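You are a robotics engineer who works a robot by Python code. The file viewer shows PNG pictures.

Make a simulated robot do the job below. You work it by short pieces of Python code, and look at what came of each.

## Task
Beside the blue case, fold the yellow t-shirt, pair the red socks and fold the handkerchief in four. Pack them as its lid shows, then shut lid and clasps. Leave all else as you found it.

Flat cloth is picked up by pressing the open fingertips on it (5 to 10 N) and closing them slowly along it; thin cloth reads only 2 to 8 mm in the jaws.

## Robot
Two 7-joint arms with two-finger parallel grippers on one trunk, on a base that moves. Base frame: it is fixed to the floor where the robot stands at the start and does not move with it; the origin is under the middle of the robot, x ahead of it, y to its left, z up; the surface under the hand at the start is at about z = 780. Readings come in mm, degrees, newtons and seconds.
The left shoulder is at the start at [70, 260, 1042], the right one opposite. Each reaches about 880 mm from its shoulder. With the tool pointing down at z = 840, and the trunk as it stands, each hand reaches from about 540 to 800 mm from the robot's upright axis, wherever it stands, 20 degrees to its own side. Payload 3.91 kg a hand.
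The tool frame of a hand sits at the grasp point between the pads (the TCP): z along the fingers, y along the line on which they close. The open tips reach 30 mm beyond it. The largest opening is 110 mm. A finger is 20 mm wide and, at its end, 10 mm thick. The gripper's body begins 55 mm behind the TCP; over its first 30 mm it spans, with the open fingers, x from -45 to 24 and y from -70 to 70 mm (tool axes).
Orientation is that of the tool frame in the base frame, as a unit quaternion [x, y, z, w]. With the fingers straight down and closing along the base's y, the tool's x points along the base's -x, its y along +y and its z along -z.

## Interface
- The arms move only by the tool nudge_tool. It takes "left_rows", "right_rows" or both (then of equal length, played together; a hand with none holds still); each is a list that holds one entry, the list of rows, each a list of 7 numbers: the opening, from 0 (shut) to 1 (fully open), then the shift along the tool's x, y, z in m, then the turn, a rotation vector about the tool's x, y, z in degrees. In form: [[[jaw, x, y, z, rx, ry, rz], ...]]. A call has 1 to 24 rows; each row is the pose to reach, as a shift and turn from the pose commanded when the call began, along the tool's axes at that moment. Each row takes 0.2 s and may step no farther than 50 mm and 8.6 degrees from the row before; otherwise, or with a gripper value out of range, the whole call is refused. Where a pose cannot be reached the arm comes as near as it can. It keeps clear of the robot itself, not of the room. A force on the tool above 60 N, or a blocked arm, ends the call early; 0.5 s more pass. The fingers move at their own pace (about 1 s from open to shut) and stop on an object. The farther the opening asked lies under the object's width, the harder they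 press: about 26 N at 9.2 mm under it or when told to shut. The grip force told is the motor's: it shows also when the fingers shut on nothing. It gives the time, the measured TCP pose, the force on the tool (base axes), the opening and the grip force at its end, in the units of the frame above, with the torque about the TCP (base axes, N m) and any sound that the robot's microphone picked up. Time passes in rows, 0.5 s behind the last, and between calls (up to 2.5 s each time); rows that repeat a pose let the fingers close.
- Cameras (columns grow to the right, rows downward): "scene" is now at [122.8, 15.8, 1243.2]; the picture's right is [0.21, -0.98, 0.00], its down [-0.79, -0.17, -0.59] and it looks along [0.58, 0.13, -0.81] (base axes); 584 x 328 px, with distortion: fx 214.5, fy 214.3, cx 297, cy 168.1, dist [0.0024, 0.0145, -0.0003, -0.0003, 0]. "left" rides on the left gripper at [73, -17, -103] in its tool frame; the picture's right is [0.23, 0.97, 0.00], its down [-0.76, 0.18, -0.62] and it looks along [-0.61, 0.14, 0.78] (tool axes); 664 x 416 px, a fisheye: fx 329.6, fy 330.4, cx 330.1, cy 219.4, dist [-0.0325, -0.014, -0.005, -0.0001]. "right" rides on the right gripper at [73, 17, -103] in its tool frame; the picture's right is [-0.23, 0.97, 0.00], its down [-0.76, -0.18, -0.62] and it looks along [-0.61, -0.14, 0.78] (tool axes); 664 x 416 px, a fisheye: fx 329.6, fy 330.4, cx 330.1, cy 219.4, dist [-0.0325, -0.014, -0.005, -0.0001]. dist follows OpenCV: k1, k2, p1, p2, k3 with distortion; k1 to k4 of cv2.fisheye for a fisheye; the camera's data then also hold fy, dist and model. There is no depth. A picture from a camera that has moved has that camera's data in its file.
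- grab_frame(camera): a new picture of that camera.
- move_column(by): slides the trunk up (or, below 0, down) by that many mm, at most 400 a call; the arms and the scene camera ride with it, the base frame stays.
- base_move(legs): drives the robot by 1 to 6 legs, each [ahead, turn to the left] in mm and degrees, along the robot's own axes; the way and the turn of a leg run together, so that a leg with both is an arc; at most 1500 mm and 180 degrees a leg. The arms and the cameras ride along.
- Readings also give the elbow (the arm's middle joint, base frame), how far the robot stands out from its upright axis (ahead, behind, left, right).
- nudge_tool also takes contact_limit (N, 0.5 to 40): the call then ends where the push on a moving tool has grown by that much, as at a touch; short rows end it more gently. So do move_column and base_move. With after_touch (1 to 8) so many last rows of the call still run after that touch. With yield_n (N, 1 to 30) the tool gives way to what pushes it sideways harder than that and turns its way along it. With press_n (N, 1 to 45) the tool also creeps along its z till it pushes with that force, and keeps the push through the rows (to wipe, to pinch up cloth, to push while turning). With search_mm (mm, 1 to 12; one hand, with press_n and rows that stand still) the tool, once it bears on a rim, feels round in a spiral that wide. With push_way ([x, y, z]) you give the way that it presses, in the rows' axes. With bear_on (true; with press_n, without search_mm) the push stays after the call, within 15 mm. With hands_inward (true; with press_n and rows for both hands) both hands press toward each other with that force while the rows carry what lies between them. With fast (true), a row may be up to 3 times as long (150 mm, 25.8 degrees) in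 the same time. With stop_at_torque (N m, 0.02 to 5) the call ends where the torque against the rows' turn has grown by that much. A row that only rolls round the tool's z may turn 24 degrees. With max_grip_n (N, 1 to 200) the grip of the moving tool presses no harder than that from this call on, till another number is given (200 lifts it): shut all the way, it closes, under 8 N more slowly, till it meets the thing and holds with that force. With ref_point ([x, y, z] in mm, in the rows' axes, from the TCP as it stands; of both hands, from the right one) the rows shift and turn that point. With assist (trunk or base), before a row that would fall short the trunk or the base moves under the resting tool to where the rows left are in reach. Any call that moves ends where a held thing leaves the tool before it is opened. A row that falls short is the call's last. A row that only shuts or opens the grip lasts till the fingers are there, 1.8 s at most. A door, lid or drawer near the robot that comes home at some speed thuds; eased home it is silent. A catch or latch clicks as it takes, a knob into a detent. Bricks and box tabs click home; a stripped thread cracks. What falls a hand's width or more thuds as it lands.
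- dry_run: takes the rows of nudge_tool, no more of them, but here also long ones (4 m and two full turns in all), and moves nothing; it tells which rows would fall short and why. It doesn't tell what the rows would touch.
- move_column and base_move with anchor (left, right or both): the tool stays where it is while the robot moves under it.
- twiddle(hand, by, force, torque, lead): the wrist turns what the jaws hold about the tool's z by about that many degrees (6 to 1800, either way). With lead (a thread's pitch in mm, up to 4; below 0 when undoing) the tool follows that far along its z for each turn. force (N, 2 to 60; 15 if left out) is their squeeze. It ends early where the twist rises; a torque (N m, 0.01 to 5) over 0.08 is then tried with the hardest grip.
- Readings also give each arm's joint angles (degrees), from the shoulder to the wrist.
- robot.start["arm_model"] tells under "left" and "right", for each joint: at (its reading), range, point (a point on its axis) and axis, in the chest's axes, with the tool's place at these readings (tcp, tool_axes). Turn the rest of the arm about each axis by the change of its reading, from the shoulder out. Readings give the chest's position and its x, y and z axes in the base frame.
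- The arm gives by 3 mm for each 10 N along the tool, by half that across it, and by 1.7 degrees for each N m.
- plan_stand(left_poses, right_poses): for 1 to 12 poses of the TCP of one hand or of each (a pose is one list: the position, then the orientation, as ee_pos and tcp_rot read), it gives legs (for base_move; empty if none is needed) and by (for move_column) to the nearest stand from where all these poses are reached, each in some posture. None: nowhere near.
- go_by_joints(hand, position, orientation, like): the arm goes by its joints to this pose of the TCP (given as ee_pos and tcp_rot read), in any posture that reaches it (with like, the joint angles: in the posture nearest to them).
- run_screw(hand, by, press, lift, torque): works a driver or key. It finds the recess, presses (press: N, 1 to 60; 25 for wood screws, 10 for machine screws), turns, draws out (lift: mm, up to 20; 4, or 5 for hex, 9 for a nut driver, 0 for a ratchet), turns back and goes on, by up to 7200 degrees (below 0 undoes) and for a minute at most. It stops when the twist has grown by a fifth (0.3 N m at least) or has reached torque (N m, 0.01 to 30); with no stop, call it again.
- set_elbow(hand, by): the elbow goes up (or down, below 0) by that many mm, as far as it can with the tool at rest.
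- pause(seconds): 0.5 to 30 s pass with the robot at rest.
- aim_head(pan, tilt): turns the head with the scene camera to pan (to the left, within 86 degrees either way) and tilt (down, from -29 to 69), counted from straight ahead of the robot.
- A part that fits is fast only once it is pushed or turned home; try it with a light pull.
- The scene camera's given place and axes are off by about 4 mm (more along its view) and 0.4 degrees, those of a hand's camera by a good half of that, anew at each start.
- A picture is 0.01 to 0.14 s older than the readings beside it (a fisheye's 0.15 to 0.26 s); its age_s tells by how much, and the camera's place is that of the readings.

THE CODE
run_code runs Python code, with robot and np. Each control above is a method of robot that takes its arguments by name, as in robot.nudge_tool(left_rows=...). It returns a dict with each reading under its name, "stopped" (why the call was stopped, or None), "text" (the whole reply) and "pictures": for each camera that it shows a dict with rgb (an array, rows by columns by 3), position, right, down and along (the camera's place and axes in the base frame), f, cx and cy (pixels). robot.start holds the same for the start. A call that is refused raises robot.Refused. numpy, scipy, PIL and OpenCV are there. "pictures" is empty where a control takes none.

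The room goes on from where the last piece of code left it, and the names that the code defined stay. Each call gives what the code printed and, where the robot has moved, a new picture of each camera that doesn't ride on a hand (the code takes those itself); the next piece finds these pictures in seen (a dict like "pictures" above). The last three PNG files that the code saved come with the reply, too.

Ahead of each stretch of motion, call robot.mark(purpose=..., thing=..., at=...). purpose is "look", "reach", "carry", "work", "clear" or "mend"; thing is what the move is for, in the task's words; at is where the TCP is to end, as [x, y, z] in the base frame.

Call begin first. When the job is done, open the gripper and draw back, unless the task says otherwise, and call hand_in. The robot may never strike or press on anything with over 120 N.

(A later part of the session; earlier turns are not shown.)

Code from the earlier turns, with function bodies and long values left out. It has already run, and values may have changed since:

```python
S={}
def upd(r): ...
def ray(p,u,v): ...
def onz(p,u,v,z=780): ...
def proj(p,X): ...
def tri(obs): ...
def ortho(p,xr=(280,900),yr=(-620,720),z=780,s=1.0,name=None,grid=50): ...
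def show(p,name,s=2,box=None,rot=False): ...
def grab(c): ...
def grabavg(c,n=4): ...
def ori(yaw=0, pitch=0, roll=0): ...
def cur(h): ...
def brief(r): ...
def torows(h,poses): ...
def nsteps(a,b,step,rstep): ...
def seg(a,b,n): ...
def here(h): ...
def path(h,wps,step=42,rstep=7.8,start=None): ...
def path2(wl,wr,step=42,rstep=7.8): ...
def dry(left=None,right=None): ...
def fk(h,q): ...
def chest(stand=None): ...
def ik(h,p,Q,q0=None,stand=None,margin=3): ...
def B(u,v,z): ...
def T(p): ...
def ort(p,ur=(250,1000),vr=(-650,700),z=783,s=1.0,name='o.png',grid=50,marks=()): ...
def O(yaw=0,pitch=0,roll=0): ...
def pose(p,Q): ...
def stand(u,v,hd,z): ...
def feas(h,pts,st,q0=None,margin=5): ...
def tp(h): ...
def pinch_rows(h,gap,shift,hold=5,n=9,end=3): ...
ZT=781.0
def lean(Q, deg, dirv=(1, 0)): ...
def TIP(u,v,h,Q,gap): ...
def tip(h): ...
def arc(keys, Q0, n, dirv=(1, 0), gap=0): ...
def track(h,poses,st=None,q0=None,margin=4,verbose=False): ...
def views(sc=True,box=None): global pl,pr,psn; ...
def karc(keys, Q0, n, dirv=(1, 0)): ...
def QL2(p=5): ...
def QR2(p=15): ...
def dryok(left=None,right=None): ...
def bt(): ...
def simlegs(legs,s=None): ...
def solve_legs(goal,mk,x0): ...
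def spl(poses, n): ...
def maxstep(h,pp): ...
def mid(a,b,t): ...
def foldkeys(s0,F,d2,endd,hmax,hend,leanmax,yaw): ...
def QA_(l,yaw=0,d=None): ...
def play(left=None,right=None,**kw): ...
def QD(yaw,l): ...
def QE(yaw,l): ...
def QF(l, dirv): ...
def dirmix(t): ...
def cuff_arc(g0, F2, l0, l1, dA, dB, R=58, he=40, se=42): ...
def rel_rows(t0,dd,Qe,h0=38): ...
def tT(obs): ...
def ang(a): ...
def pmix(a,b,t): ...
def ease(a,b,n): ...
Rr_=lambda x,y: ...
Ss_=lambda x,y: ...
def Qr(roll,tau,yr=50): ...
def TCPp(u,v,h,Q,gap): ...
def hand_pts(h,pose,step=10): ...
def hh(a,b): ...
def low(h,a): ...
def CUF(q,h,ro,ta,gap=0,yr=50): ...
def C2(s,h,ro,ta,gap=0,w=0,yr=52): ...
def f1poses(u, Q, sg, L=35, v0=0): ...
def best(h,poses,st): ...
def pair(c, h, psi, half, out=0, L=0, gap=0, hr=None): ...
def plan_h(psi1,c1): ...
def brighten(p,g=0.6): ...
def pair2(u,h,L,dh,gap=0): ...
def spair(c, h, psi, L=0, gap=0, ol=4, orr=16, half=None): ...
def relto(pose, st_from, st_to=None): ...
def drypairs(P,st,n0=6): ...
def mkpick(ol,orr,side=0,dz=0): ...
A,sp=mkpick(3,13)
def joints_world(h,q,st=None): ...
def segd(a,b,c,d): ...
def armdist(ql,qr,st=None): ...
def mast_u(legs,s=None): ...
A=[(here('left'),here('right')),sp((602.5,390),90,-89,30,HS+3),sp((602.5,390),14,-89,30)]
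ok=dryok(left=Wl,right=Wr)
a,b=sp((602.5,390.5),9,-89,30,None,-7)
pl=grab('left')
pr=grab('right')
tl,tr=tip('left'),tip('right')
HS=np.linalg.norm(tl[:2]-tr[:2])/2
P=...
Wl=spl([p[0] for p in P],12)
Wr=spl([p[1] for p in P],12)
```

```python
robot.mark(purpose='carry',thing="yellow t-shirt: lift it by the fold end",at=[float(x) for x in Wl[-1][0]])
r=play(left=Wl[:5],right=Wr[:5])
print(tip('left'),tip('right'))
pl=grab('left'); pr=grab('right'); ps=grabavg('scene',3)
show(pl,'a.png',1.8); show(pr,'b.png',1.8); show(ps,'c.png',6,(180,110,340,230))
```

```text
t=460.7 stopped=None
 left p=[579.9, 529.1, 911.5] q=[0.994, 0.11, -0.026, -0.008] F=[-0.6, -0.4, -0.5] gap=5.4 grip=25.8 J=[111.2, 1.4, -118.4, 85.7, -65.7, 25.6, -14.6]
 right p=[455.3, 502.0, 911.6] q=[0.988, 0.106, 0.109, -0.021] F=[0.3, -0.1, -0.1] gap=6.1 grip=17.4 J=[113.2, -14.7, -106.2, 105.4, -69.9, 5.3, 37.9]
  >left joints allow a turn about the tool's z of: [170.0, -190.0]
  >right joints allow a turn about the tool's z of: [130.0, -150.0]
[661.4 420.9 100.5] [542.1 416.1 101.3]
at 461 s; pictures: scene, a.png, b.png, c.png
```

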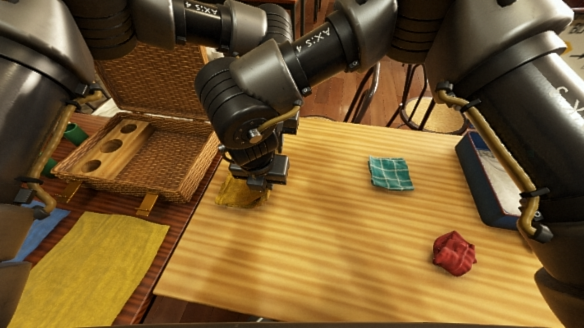

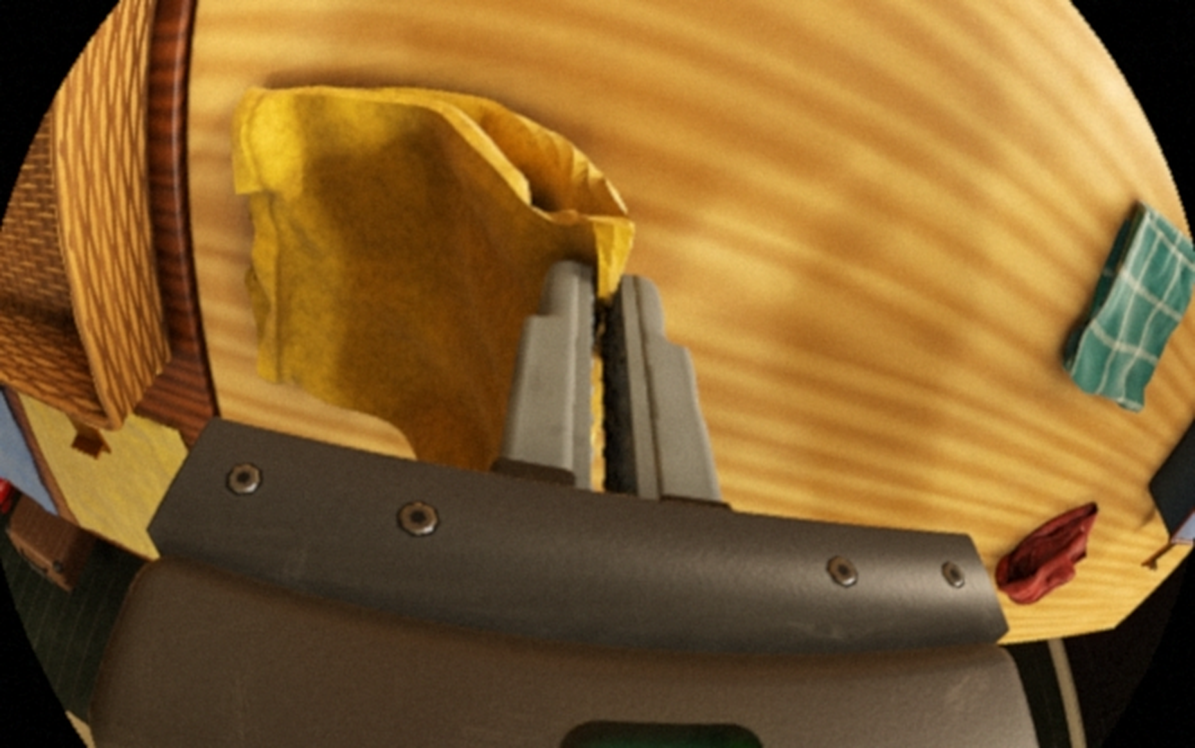

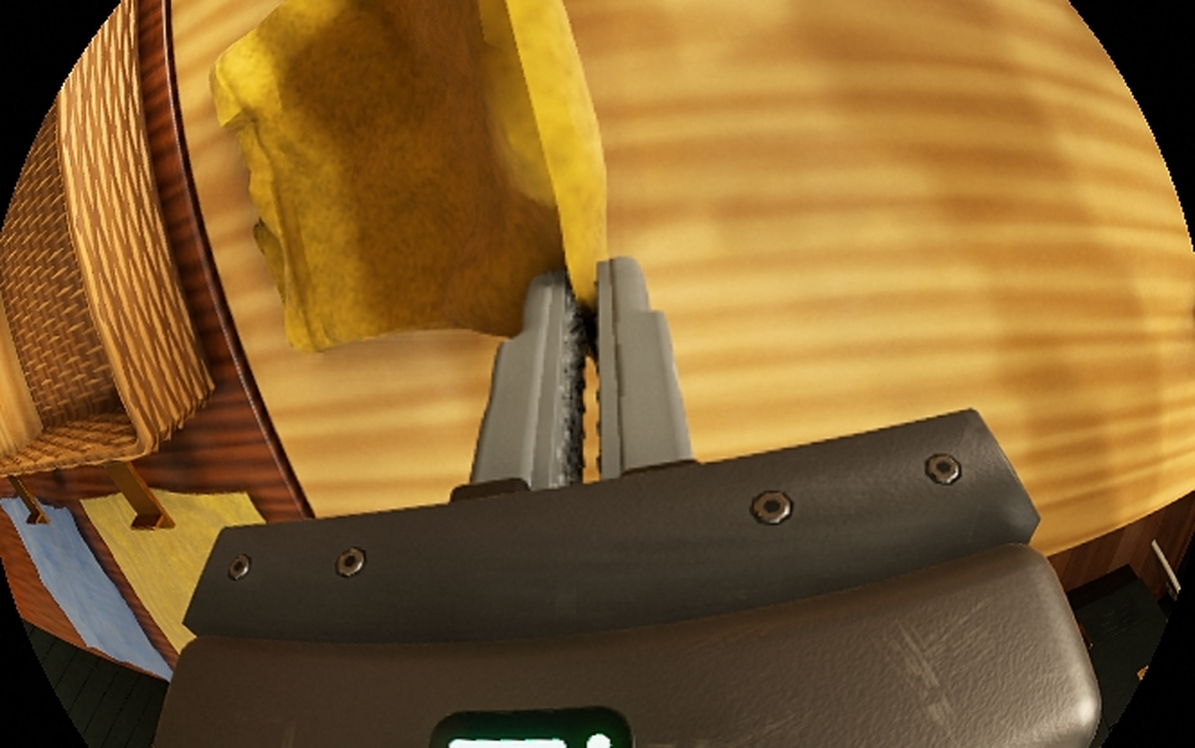

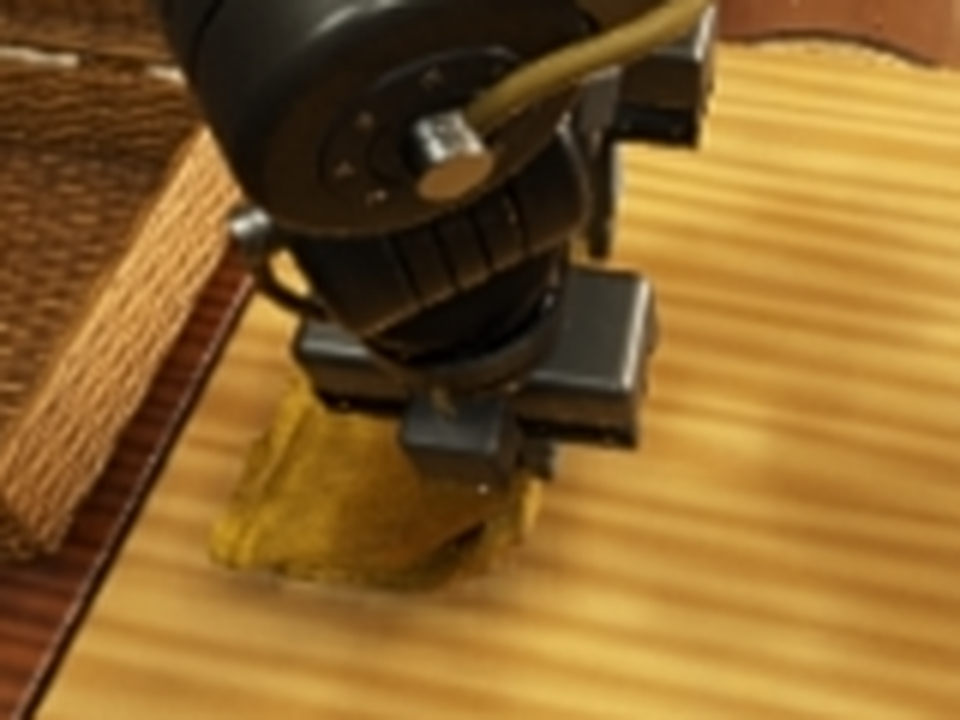

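```python
b=bt(); cc=b[:2]+545*ang(b[2])
P=[(here('left'),here('right')),sp((601,424),175,-82),sp((600,420),245,-66),sp((615,402),300,-38),sp((650,380),328,-10),sp(cc,335,b[2])]
Wl=spl([p[0] for p in P],18); Wr=spl([p[1] for p in P],18)
ok=dryok(left=Wl,right=Wr); print(ok)
if ok[0]:
    robot.mark(purpose='carry',thing="yellow t-shirt",at=[float(x) for x in Wl[-1][0]])
    r=play(left=Wl,right=Wr)
    print(tip('left'),tip('right'),S['stands out'])
```

```text
(True, '')
t=465.8 stopped=None
 left p=[583.1, 536.1, 1145.4] q=[0.571, 0.821, -0.017, 0.022] F=[0.0, -0.6, -0.4] gap=4.6 grip=25.7 J=[136.6, 0.6, -121.5, 75.8, -69.6, 53.4, 72.5]
 right p=[628.7, 416.9, 1145.8] q=[0.562, 0.82, 0.063, -0.09] F=[-0.5, 0.1, -0.4] gap=5.0 grip=26.0 J=[136.0, 9.7, -119.1, 83.2, -59.2, 50.6, -99.7]
  >left joints allow a turn about the tool's z of: [270.0, -100.0]
  >right joints allow a turn about the tool's z of: [280.0, -90.0]
[667.6 425.  334.4] [690.3 307.8 335.5] [600.0, 280.0, 330.0, 370.0]
at 466 s; pictures: scene
```

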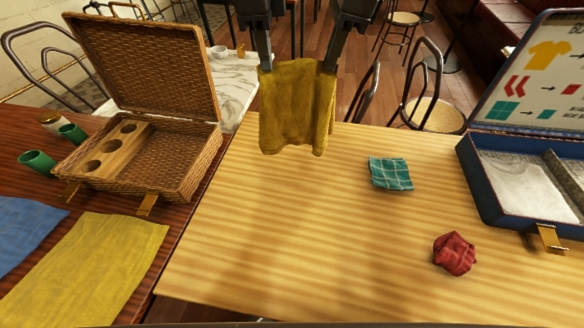

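```python
views()
```

```text
at 467 s; pictures: left.png, right.png, scene.png
```

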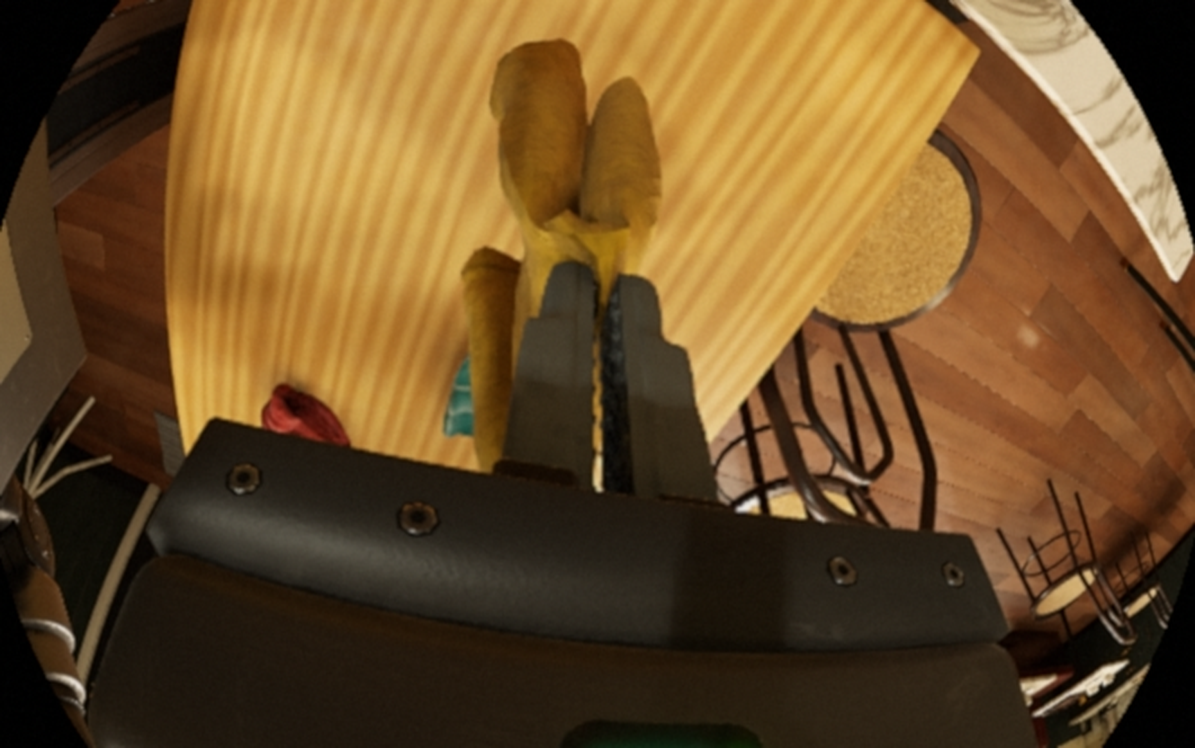

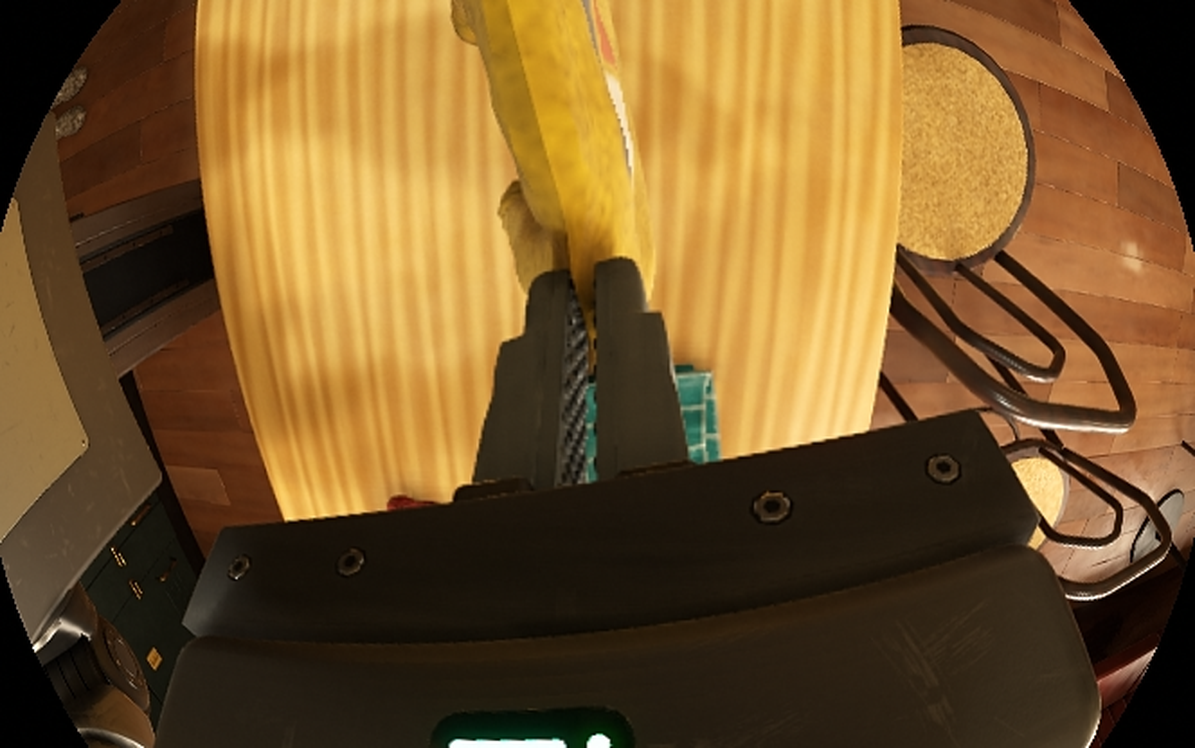

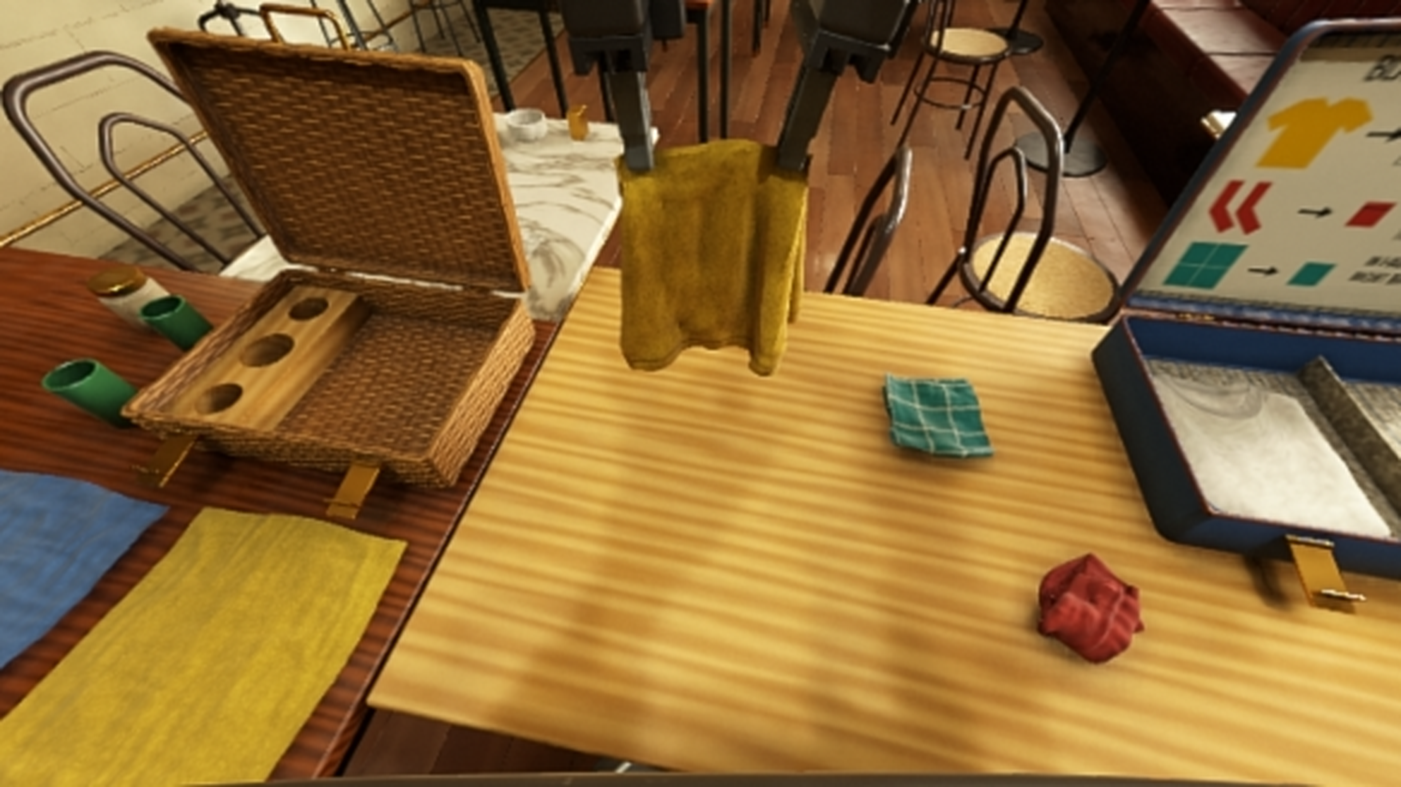

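```python
legs=solve_legs((118,-282,0),lambda x:[[-55,x[0]],[x[1],0],[25,x[2]]],[-100,550,90]); print(legs,mast_u(legs))
if mast_u(legs)[0]<255:
    robot.mark(purpose='carry',thing="yellow t-shirt: to the case",at=[float(x) for x in B(663,-222,ZT+365)])
    r=robot.base_move(legs=legs); upd(r); brief(r); print(bt(),tip('left'),tip('right'))
```

```text
[[-55.0, -101.1], [563.0, 0.0], [25.0, 90.5]] (229, [array([107., 297., -91.]), array([ 102., -266.,  -91.]), array([ 118., -282.,   -0.])])
t=478.8 stopped=None
 left p=[702.7, -95.2, 1146.2] q=[0.637, 0.77, -0.015, 0.022] F=[-0.1, -0.4, -0.4] gap=3.8 grip=25.3 J=[136.7, 0.7, -121.2, 76.1, -69.8, 52.9, 72.8]
 right p=[727.9, -219.9, 1146.2] q=[0.63, 0.769, 0.07, -0.086] F=[-0.4, -0.1, -0.3] gap=4.5 grip=25.7 J=[136.0, 9.7, -119.1, 83.1, -59.2, 50.7, -99.8]
[ 131.4 -282.4    1.1] [ 675.7 -217.4  335.2] [ 678.5 -336.3  335.9]
at 479 s; pictures: scene
```

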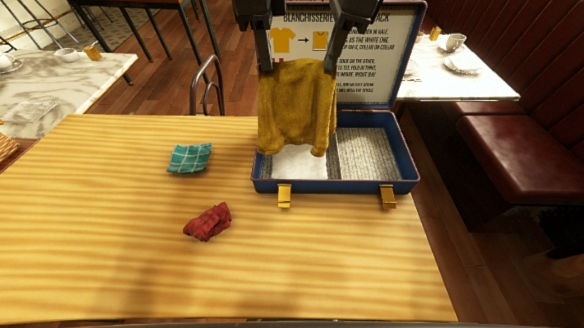

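```python
views(); ps=grabavg('scene',4)
```

```text
at 479 s; pictures: left.png, right.png, scene.png
```

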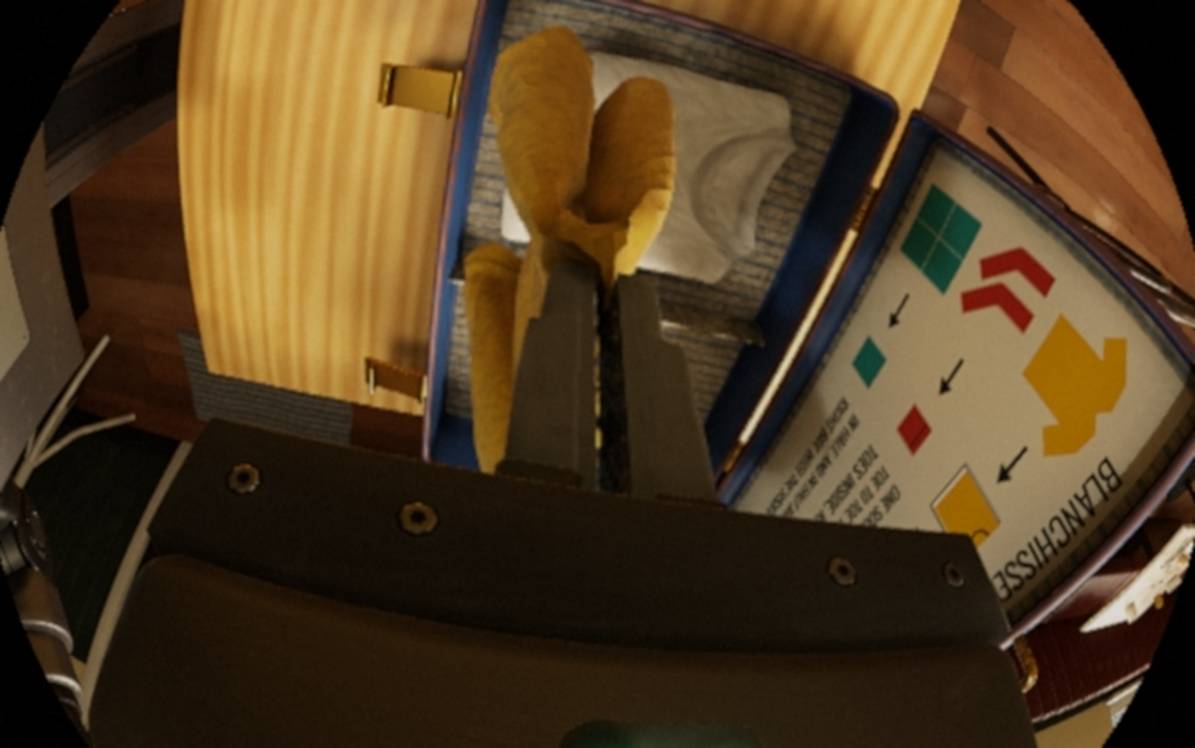

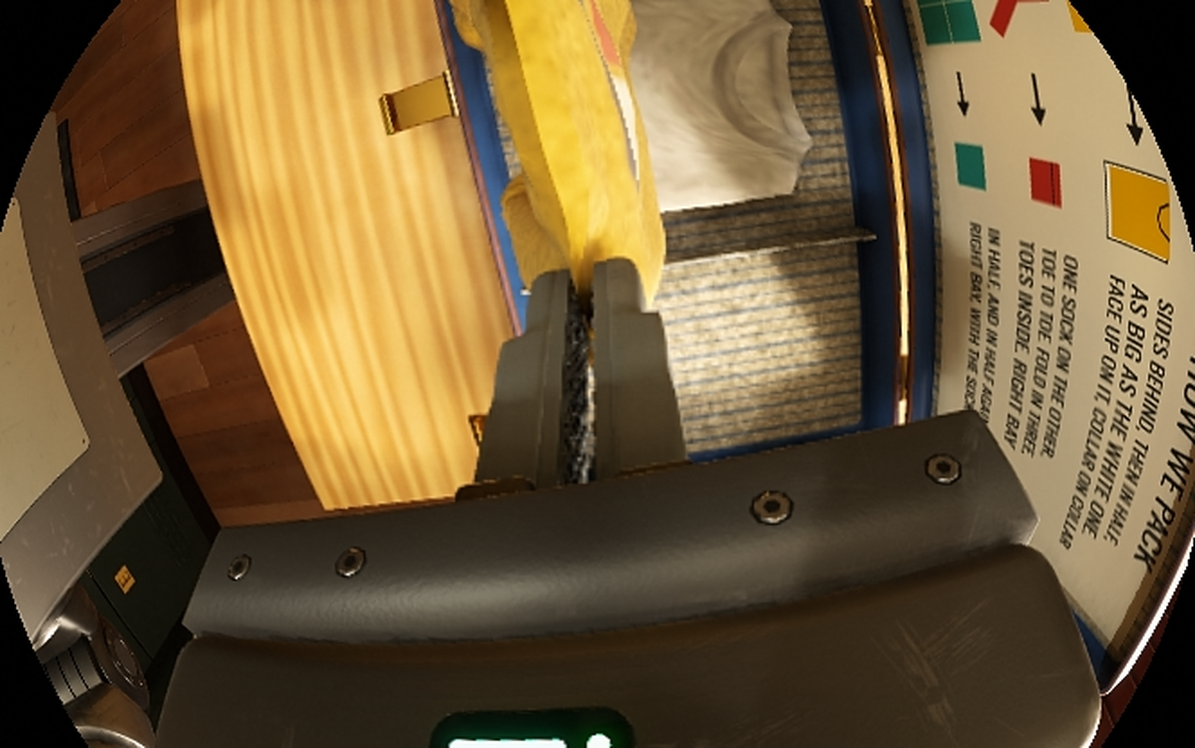

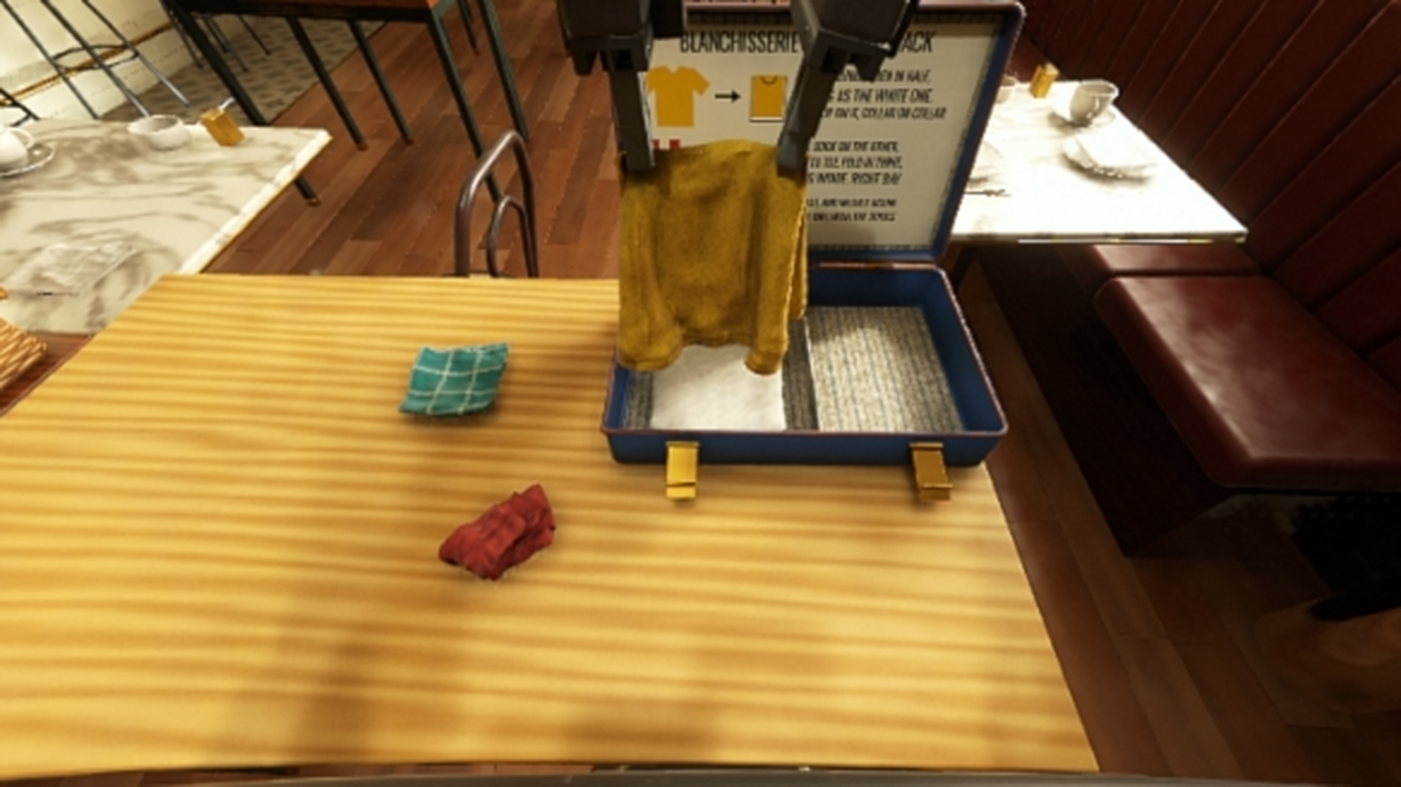

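```python
Lc=lambda x,y:(pl,x/1.8,y/1.8); Rc=lambda x,y:(pr,x/1.8,y/1.8); Sc=lambda x,y:(ps,x/2.4,y/2.4)
print('hem L',tT([Lc(535,45),Sc(645,368)]))
print('hem R',tT([Lc(488,255),Sc(765,371)]))
print('hem R',tT([Lc(488,255),Rc(512,190)]))
print('white far R',tT([Lc(716,280),Rc(793,193)]))
print('divider far top',tT([Lc(765,343),Rc(875,237)]))
print('lid icon teal small',tT([Lc(869,362),Rc(970,165)]))
print('lid icon red small',tT([Lc(914,428),Rc(1045,183)]))
print('lid icon yellow',tT([Lc(966,505),Rc(1138,212)]))
print('clasp L hinge',tT([Lc(455,93),Rc(450,95),Sc(682,444)]))
print('clasp L end',tT([Lc(381,85),Rc(387,114),Sc(681,498)]))
print('clasp R hinge',tT([Lc(424,388),Sc(927,445)]))
print('clasp R end',tT([Lc(367,374),Sc(934,499)]))
ort(pl,(560,920),(-440,-120),801,2.8,'a.png',grid=20)
ort(pr,(560,920),(-620,-200),801,2.4,'b.png',grid=20)
```

```text
hem L (array([ 635.4, -193.4,  127.7]), [array([0.8, 5.9]), array([-2.3,  0.7])])
hem R (array([ 632.2, -329.1,  129.8]), [array([0.5, 2.5]), array([-1. ,  0.6])])
hem R (array([ 629.1, -316.1,  149.5]), [array([-3.3,  0.4]), array([ 3.2, -1.7])])
white far R (array([ 819.2, -365.5,   16.1]), [array([-0.8, -0.1]), array([ 0.9, -0.3])])
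divider far top (array([ 880.5, -404.9,   36.2]), [array([-0.7, -0.2]), array([ 0.7, -0.3])])
lid icon teal small (array([ 919.5, -337.2,  133.1]), [array([-0.7, -0.3]), array([ 0.8, -0.2])])
lid icon red small (array([ 936.5, -339.5,  198.7]), [array([-0.6, -0.3]), array([ 0.7, -0.2])])
lid icon yellow (array([ 960.4, -342.3,  264.4]), [array([ 0., -0.]), array([-0., -0.])])
clasp L hinge (array([ 580.7, -241.4,   63.2]), [array([-1.1,  0.4]), array([ 0.9, -1.4]), array([0.3, 0.1])])
clasp L end (array([ 522.3, -242.5,   47.8]), [array([ 0.1, -2.1]), array([-0.1,  1.6]), array([ 0.2, -0.5])])
clasp R hinge (array([ 585.4, -518.1,   60.2]), [array([0.3, 1.1]), array([-0.6,  0.5])])
clasp R end (array([ 524.9, -517.8,   50.9]), [array([-0.2, -1.3]), array([ 0.7, -0.5])])
at 479 s; pictures: a.png, b.png
```

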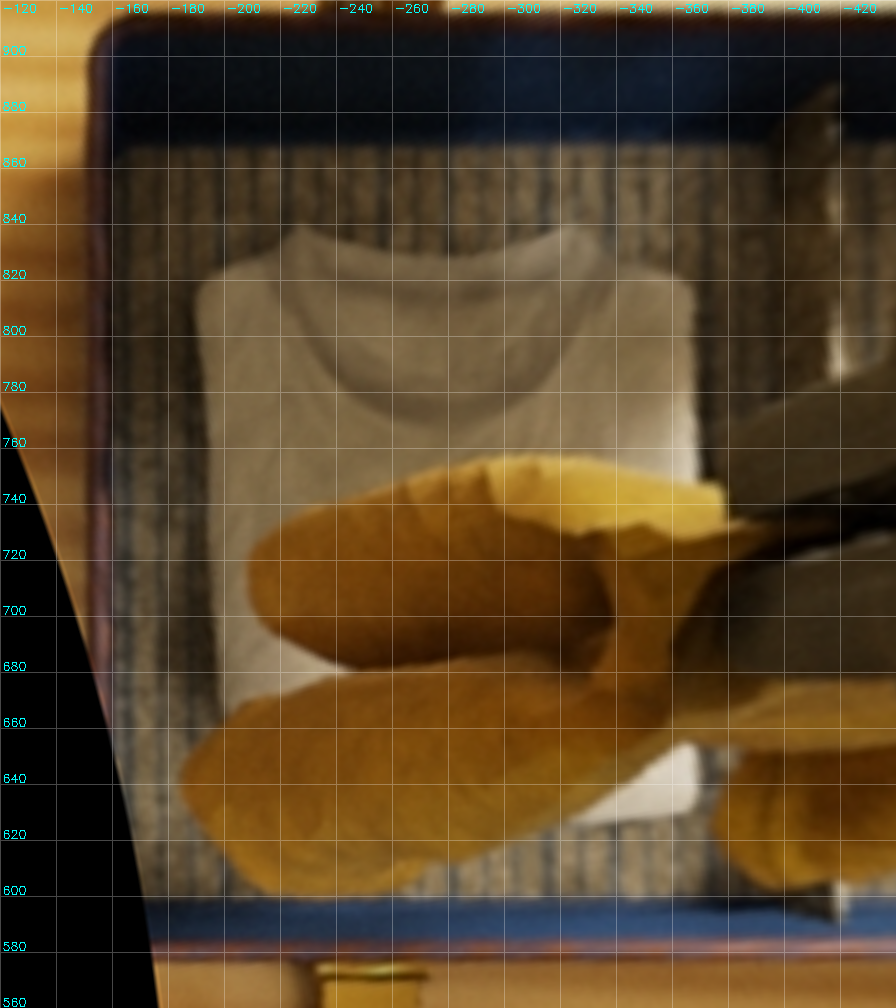

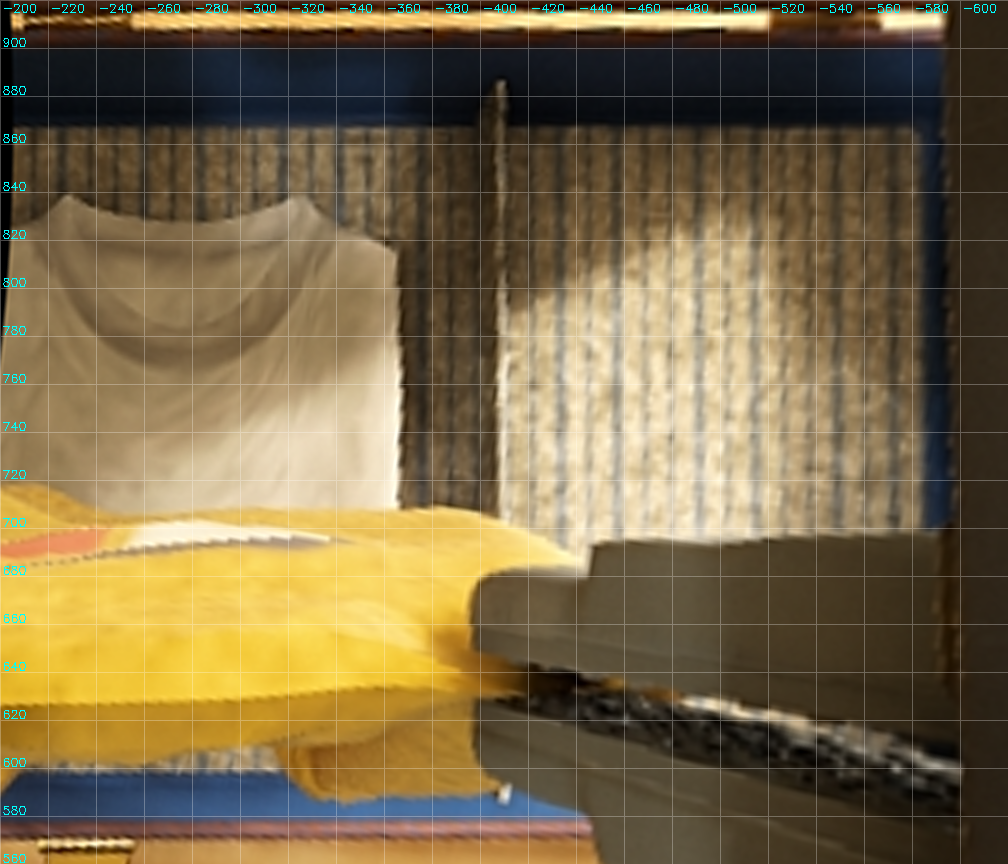

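```python
for hz in (105,115,125):
    print(hz,T(onz(pl,632/1.8,80/1.8,ZT+hz))[:2],T(onz(ps,798/2.4,318/2.4,ZT+hz))[:2],T(onz(ps,619/2.4,355/2.4,ZT+128))[:2],T(onz(ps,781/2.4,365/2.4,ZT+128))[:2])
VC=-286
ks=[(770,305,12),(856,262,26),(868,232,30),(835,205,31),(770,150,31),(705,92,29),(660,55,25),(641,42,21)]
P=[(here('left'),here('right'))]+[sp((u,VC),h,0,0,None,L) for u,h,L in ks]
Wl=spl([p[0] for p in P],20); Wr=spl([p[1] for p in P],20)
print(dryok(left=Wl,right=Wr))
def case_clear(h,pose):
    Pp=hand_pts(h,pose); q=np.array([T(x) for x in Pp]); q[:,2]-=ZT
    def box(lo,hi): 
        d=np.maximum(np.maximum(np.array(lo)-q,q-np.array(hi)),0); return np.linalg.norm(d,axis=1).min()
    walls=min(box((583,-600,0),(594,-145,80)),box((583,-156,0),(892,-145,80)),box((583,-602,0),(892,-591,80)),box((881,-600,0),(892,-145,80)))
    cl=min(box((518,-262,42),(585,-222,70)),box((518,-538,42),(585,-498,70)))
    lidm=(q[:,1]<-135)&(q[:,2]>75)&(q[:,2]<390)
    lid=((885+(q[lidm,2]-80)*0.3-q[lidm,0])*0.96).min() if lidm.any() else 999
    return round(walls),round(cl),round(lid)
print([case_clear('left',w) for w in Wl]); print([case_clear('right',w) for w in Wr])
```

```text
105 [ 692.6 -199.2] [ 747.1 -380.4] [ 657.1 -168.1] [ 645.4 -350.2]
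115 [ 691.6 -197.5] [ 736.2 -378.2] [ 657.1 -168.1] [ 645.4 -350.2]
125 [ 690.6 -195.7] [ 725.3 -376. ] [ 657.1 -168.1] [ 645.4 -350.2]
(True, '')
[(250, 280, 225), (237, 287, 185), (223, 297, 145), (203, 302, 101), (180, 293, 73), (166, 283, 62), (154, 274, 55), (143, 264, 53), (136, 247, 63), (131, 226, 77), (117, 196, 93), (97, 160, 114), (80, 125, 133), (66, 92, 152), (52, 65, 169), (36, 47, 184), (29, 36, 206), (28, 30, 215), (21, 27, 218), (16, 27, 219)]
[(267, 292, 223), (260, 298, 184), (232, 308, 133), (202, 308, 99), (179, 301, 71), (164, 292, 61), (152, 284, 54), (141, 275, 52), (135, 259, 62), (129, 239, 76), (124, 212, 92), (122, 179, 112), (107, 150, 132), (72, 123, 151), (44, 104, 168), (26, 94, 182), (19, 89, 202), (17, 86, 207), (18, 85, 211), (16, 85, 212)]
at 479 s; pictures: scene
```

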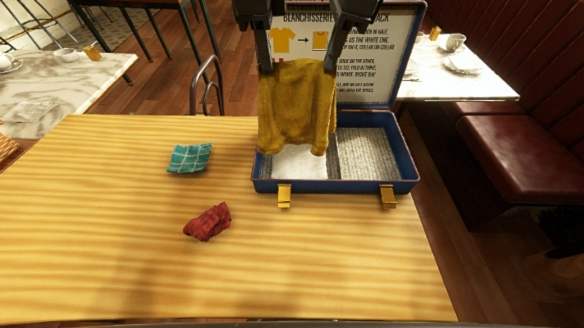

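```python
VC=-280
ks=[(765,303,12),(845,262,25),(866,230,30),(825,207,31),(755,152,31),(697,94,29),(658,57,25),(641,43,21)]
P=[(here('left'),here('right'))]+[sp((u,VC),h,0,0,None,L) for u,h,L in ks]
Wl=spl([p[0] for p in P],20); Wr=spl([p[1] for p in P],20)
ok=dryok(left=Wl,right=Wr); print(ok,min(min(case_clear('left',w)) for w in Wl),min(min(case_clear('right',w)) for w in Wr))
if ok[0]:
    robot.mark(purpose='carry',thing="yellow t-shirt: lay it on the white one",at=[float(x) for x in Wl[-1][0]])
    r=play(left=Wl,right=Wr)
    print(tip('left'),tip('right'))
    views()
```

```text
(True, '') 17 17
t=483.6 stopped=None
 left p=[659.5, -105.7, 851.7] q=[0.636, 0.75, 0.123, 0.137] F=[0.2, 0.0, 0.4] gap=3.8 grip=25.7 J=[109.1, 3.7, -123.0, 113.9, -56.5, -15.5, 105.0]
 right p=[681.7, -231.4, 851.0] q=[0.612, 0.761, 0.212, 0.033] F=[0.1, 0.2, 0.2] gap=4.3 grip=26.2 J=[108.2, 12.7, -124.7, 118.9, -46.3, -21.3, -81.6]
  >left joints allow a turn about the tool's z of: [280.0, -70.0]
  >right joints allow a turn about the tool's z of: [260.0, -90.0]
[ 641.9 -220.2   42.7] [ 641.8 -339.5   42.8]
at 485 s; pictures: scene, left.png, right.png, scene.png
```

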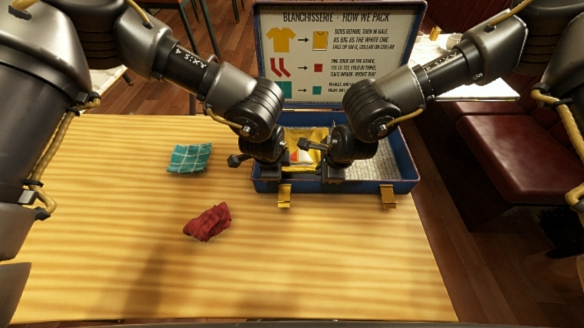

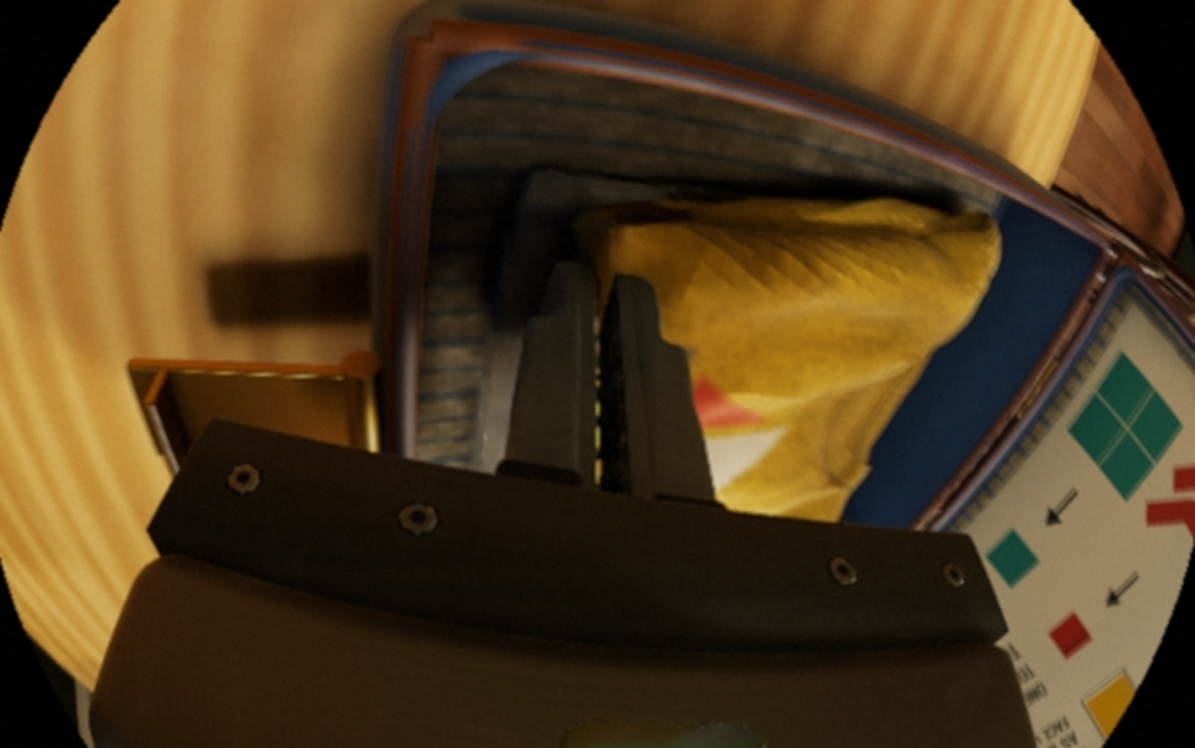

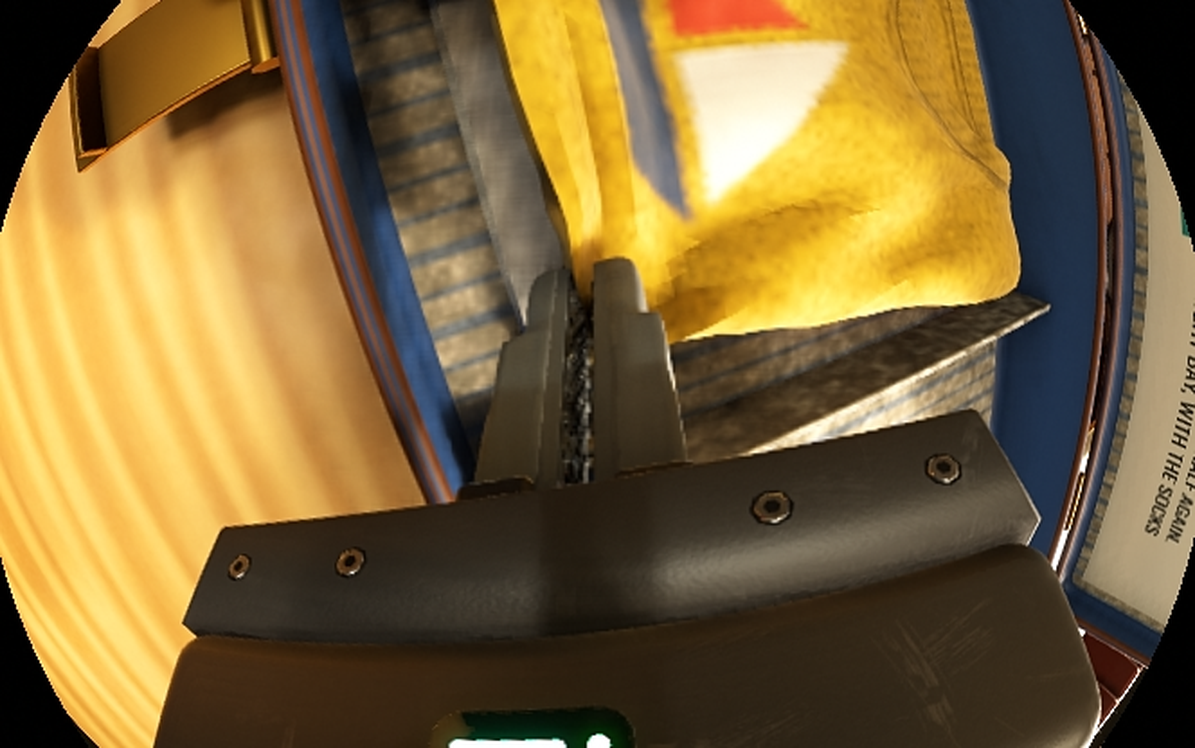

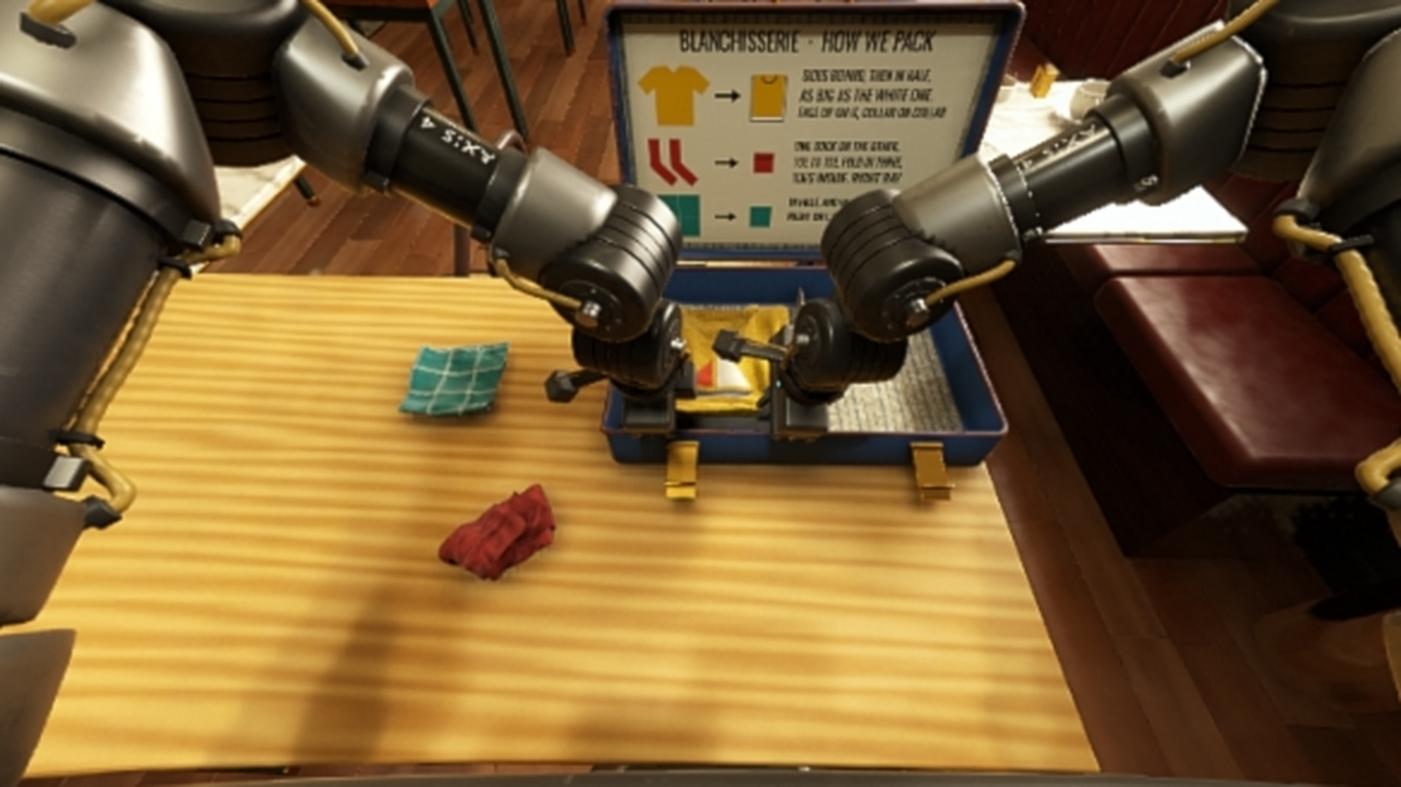

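```python
ps=grabavg('scene',6)
print('collar R tip',tT([Lc(868,468),Rc(1003,160)]))
print('sail top',tT([Lc(790,428),Rc(850,43)]))
ort(brighten(pl,.8),(590,900),(-430,-140),815,3,'a.png',grid=20)
ort(pr,(590,900),(-430,-140),815,3,'b.png',grid=20)
ort(ps,(590,900),(-430,-140),815,3,'c.png',grid=20)
```

```text
collar R tip (array([ 829.5, -325.4,   41.8]), [array([-1. , -0.4]), array([ 1.2, -0.3])])
sail top (array([ 741.5, -279.4,   43.8]), [array([-0.3, -0.1]), array([ 0.4, -0.2])])
at 488 s; pictures: a.png, b.png, c.png
```

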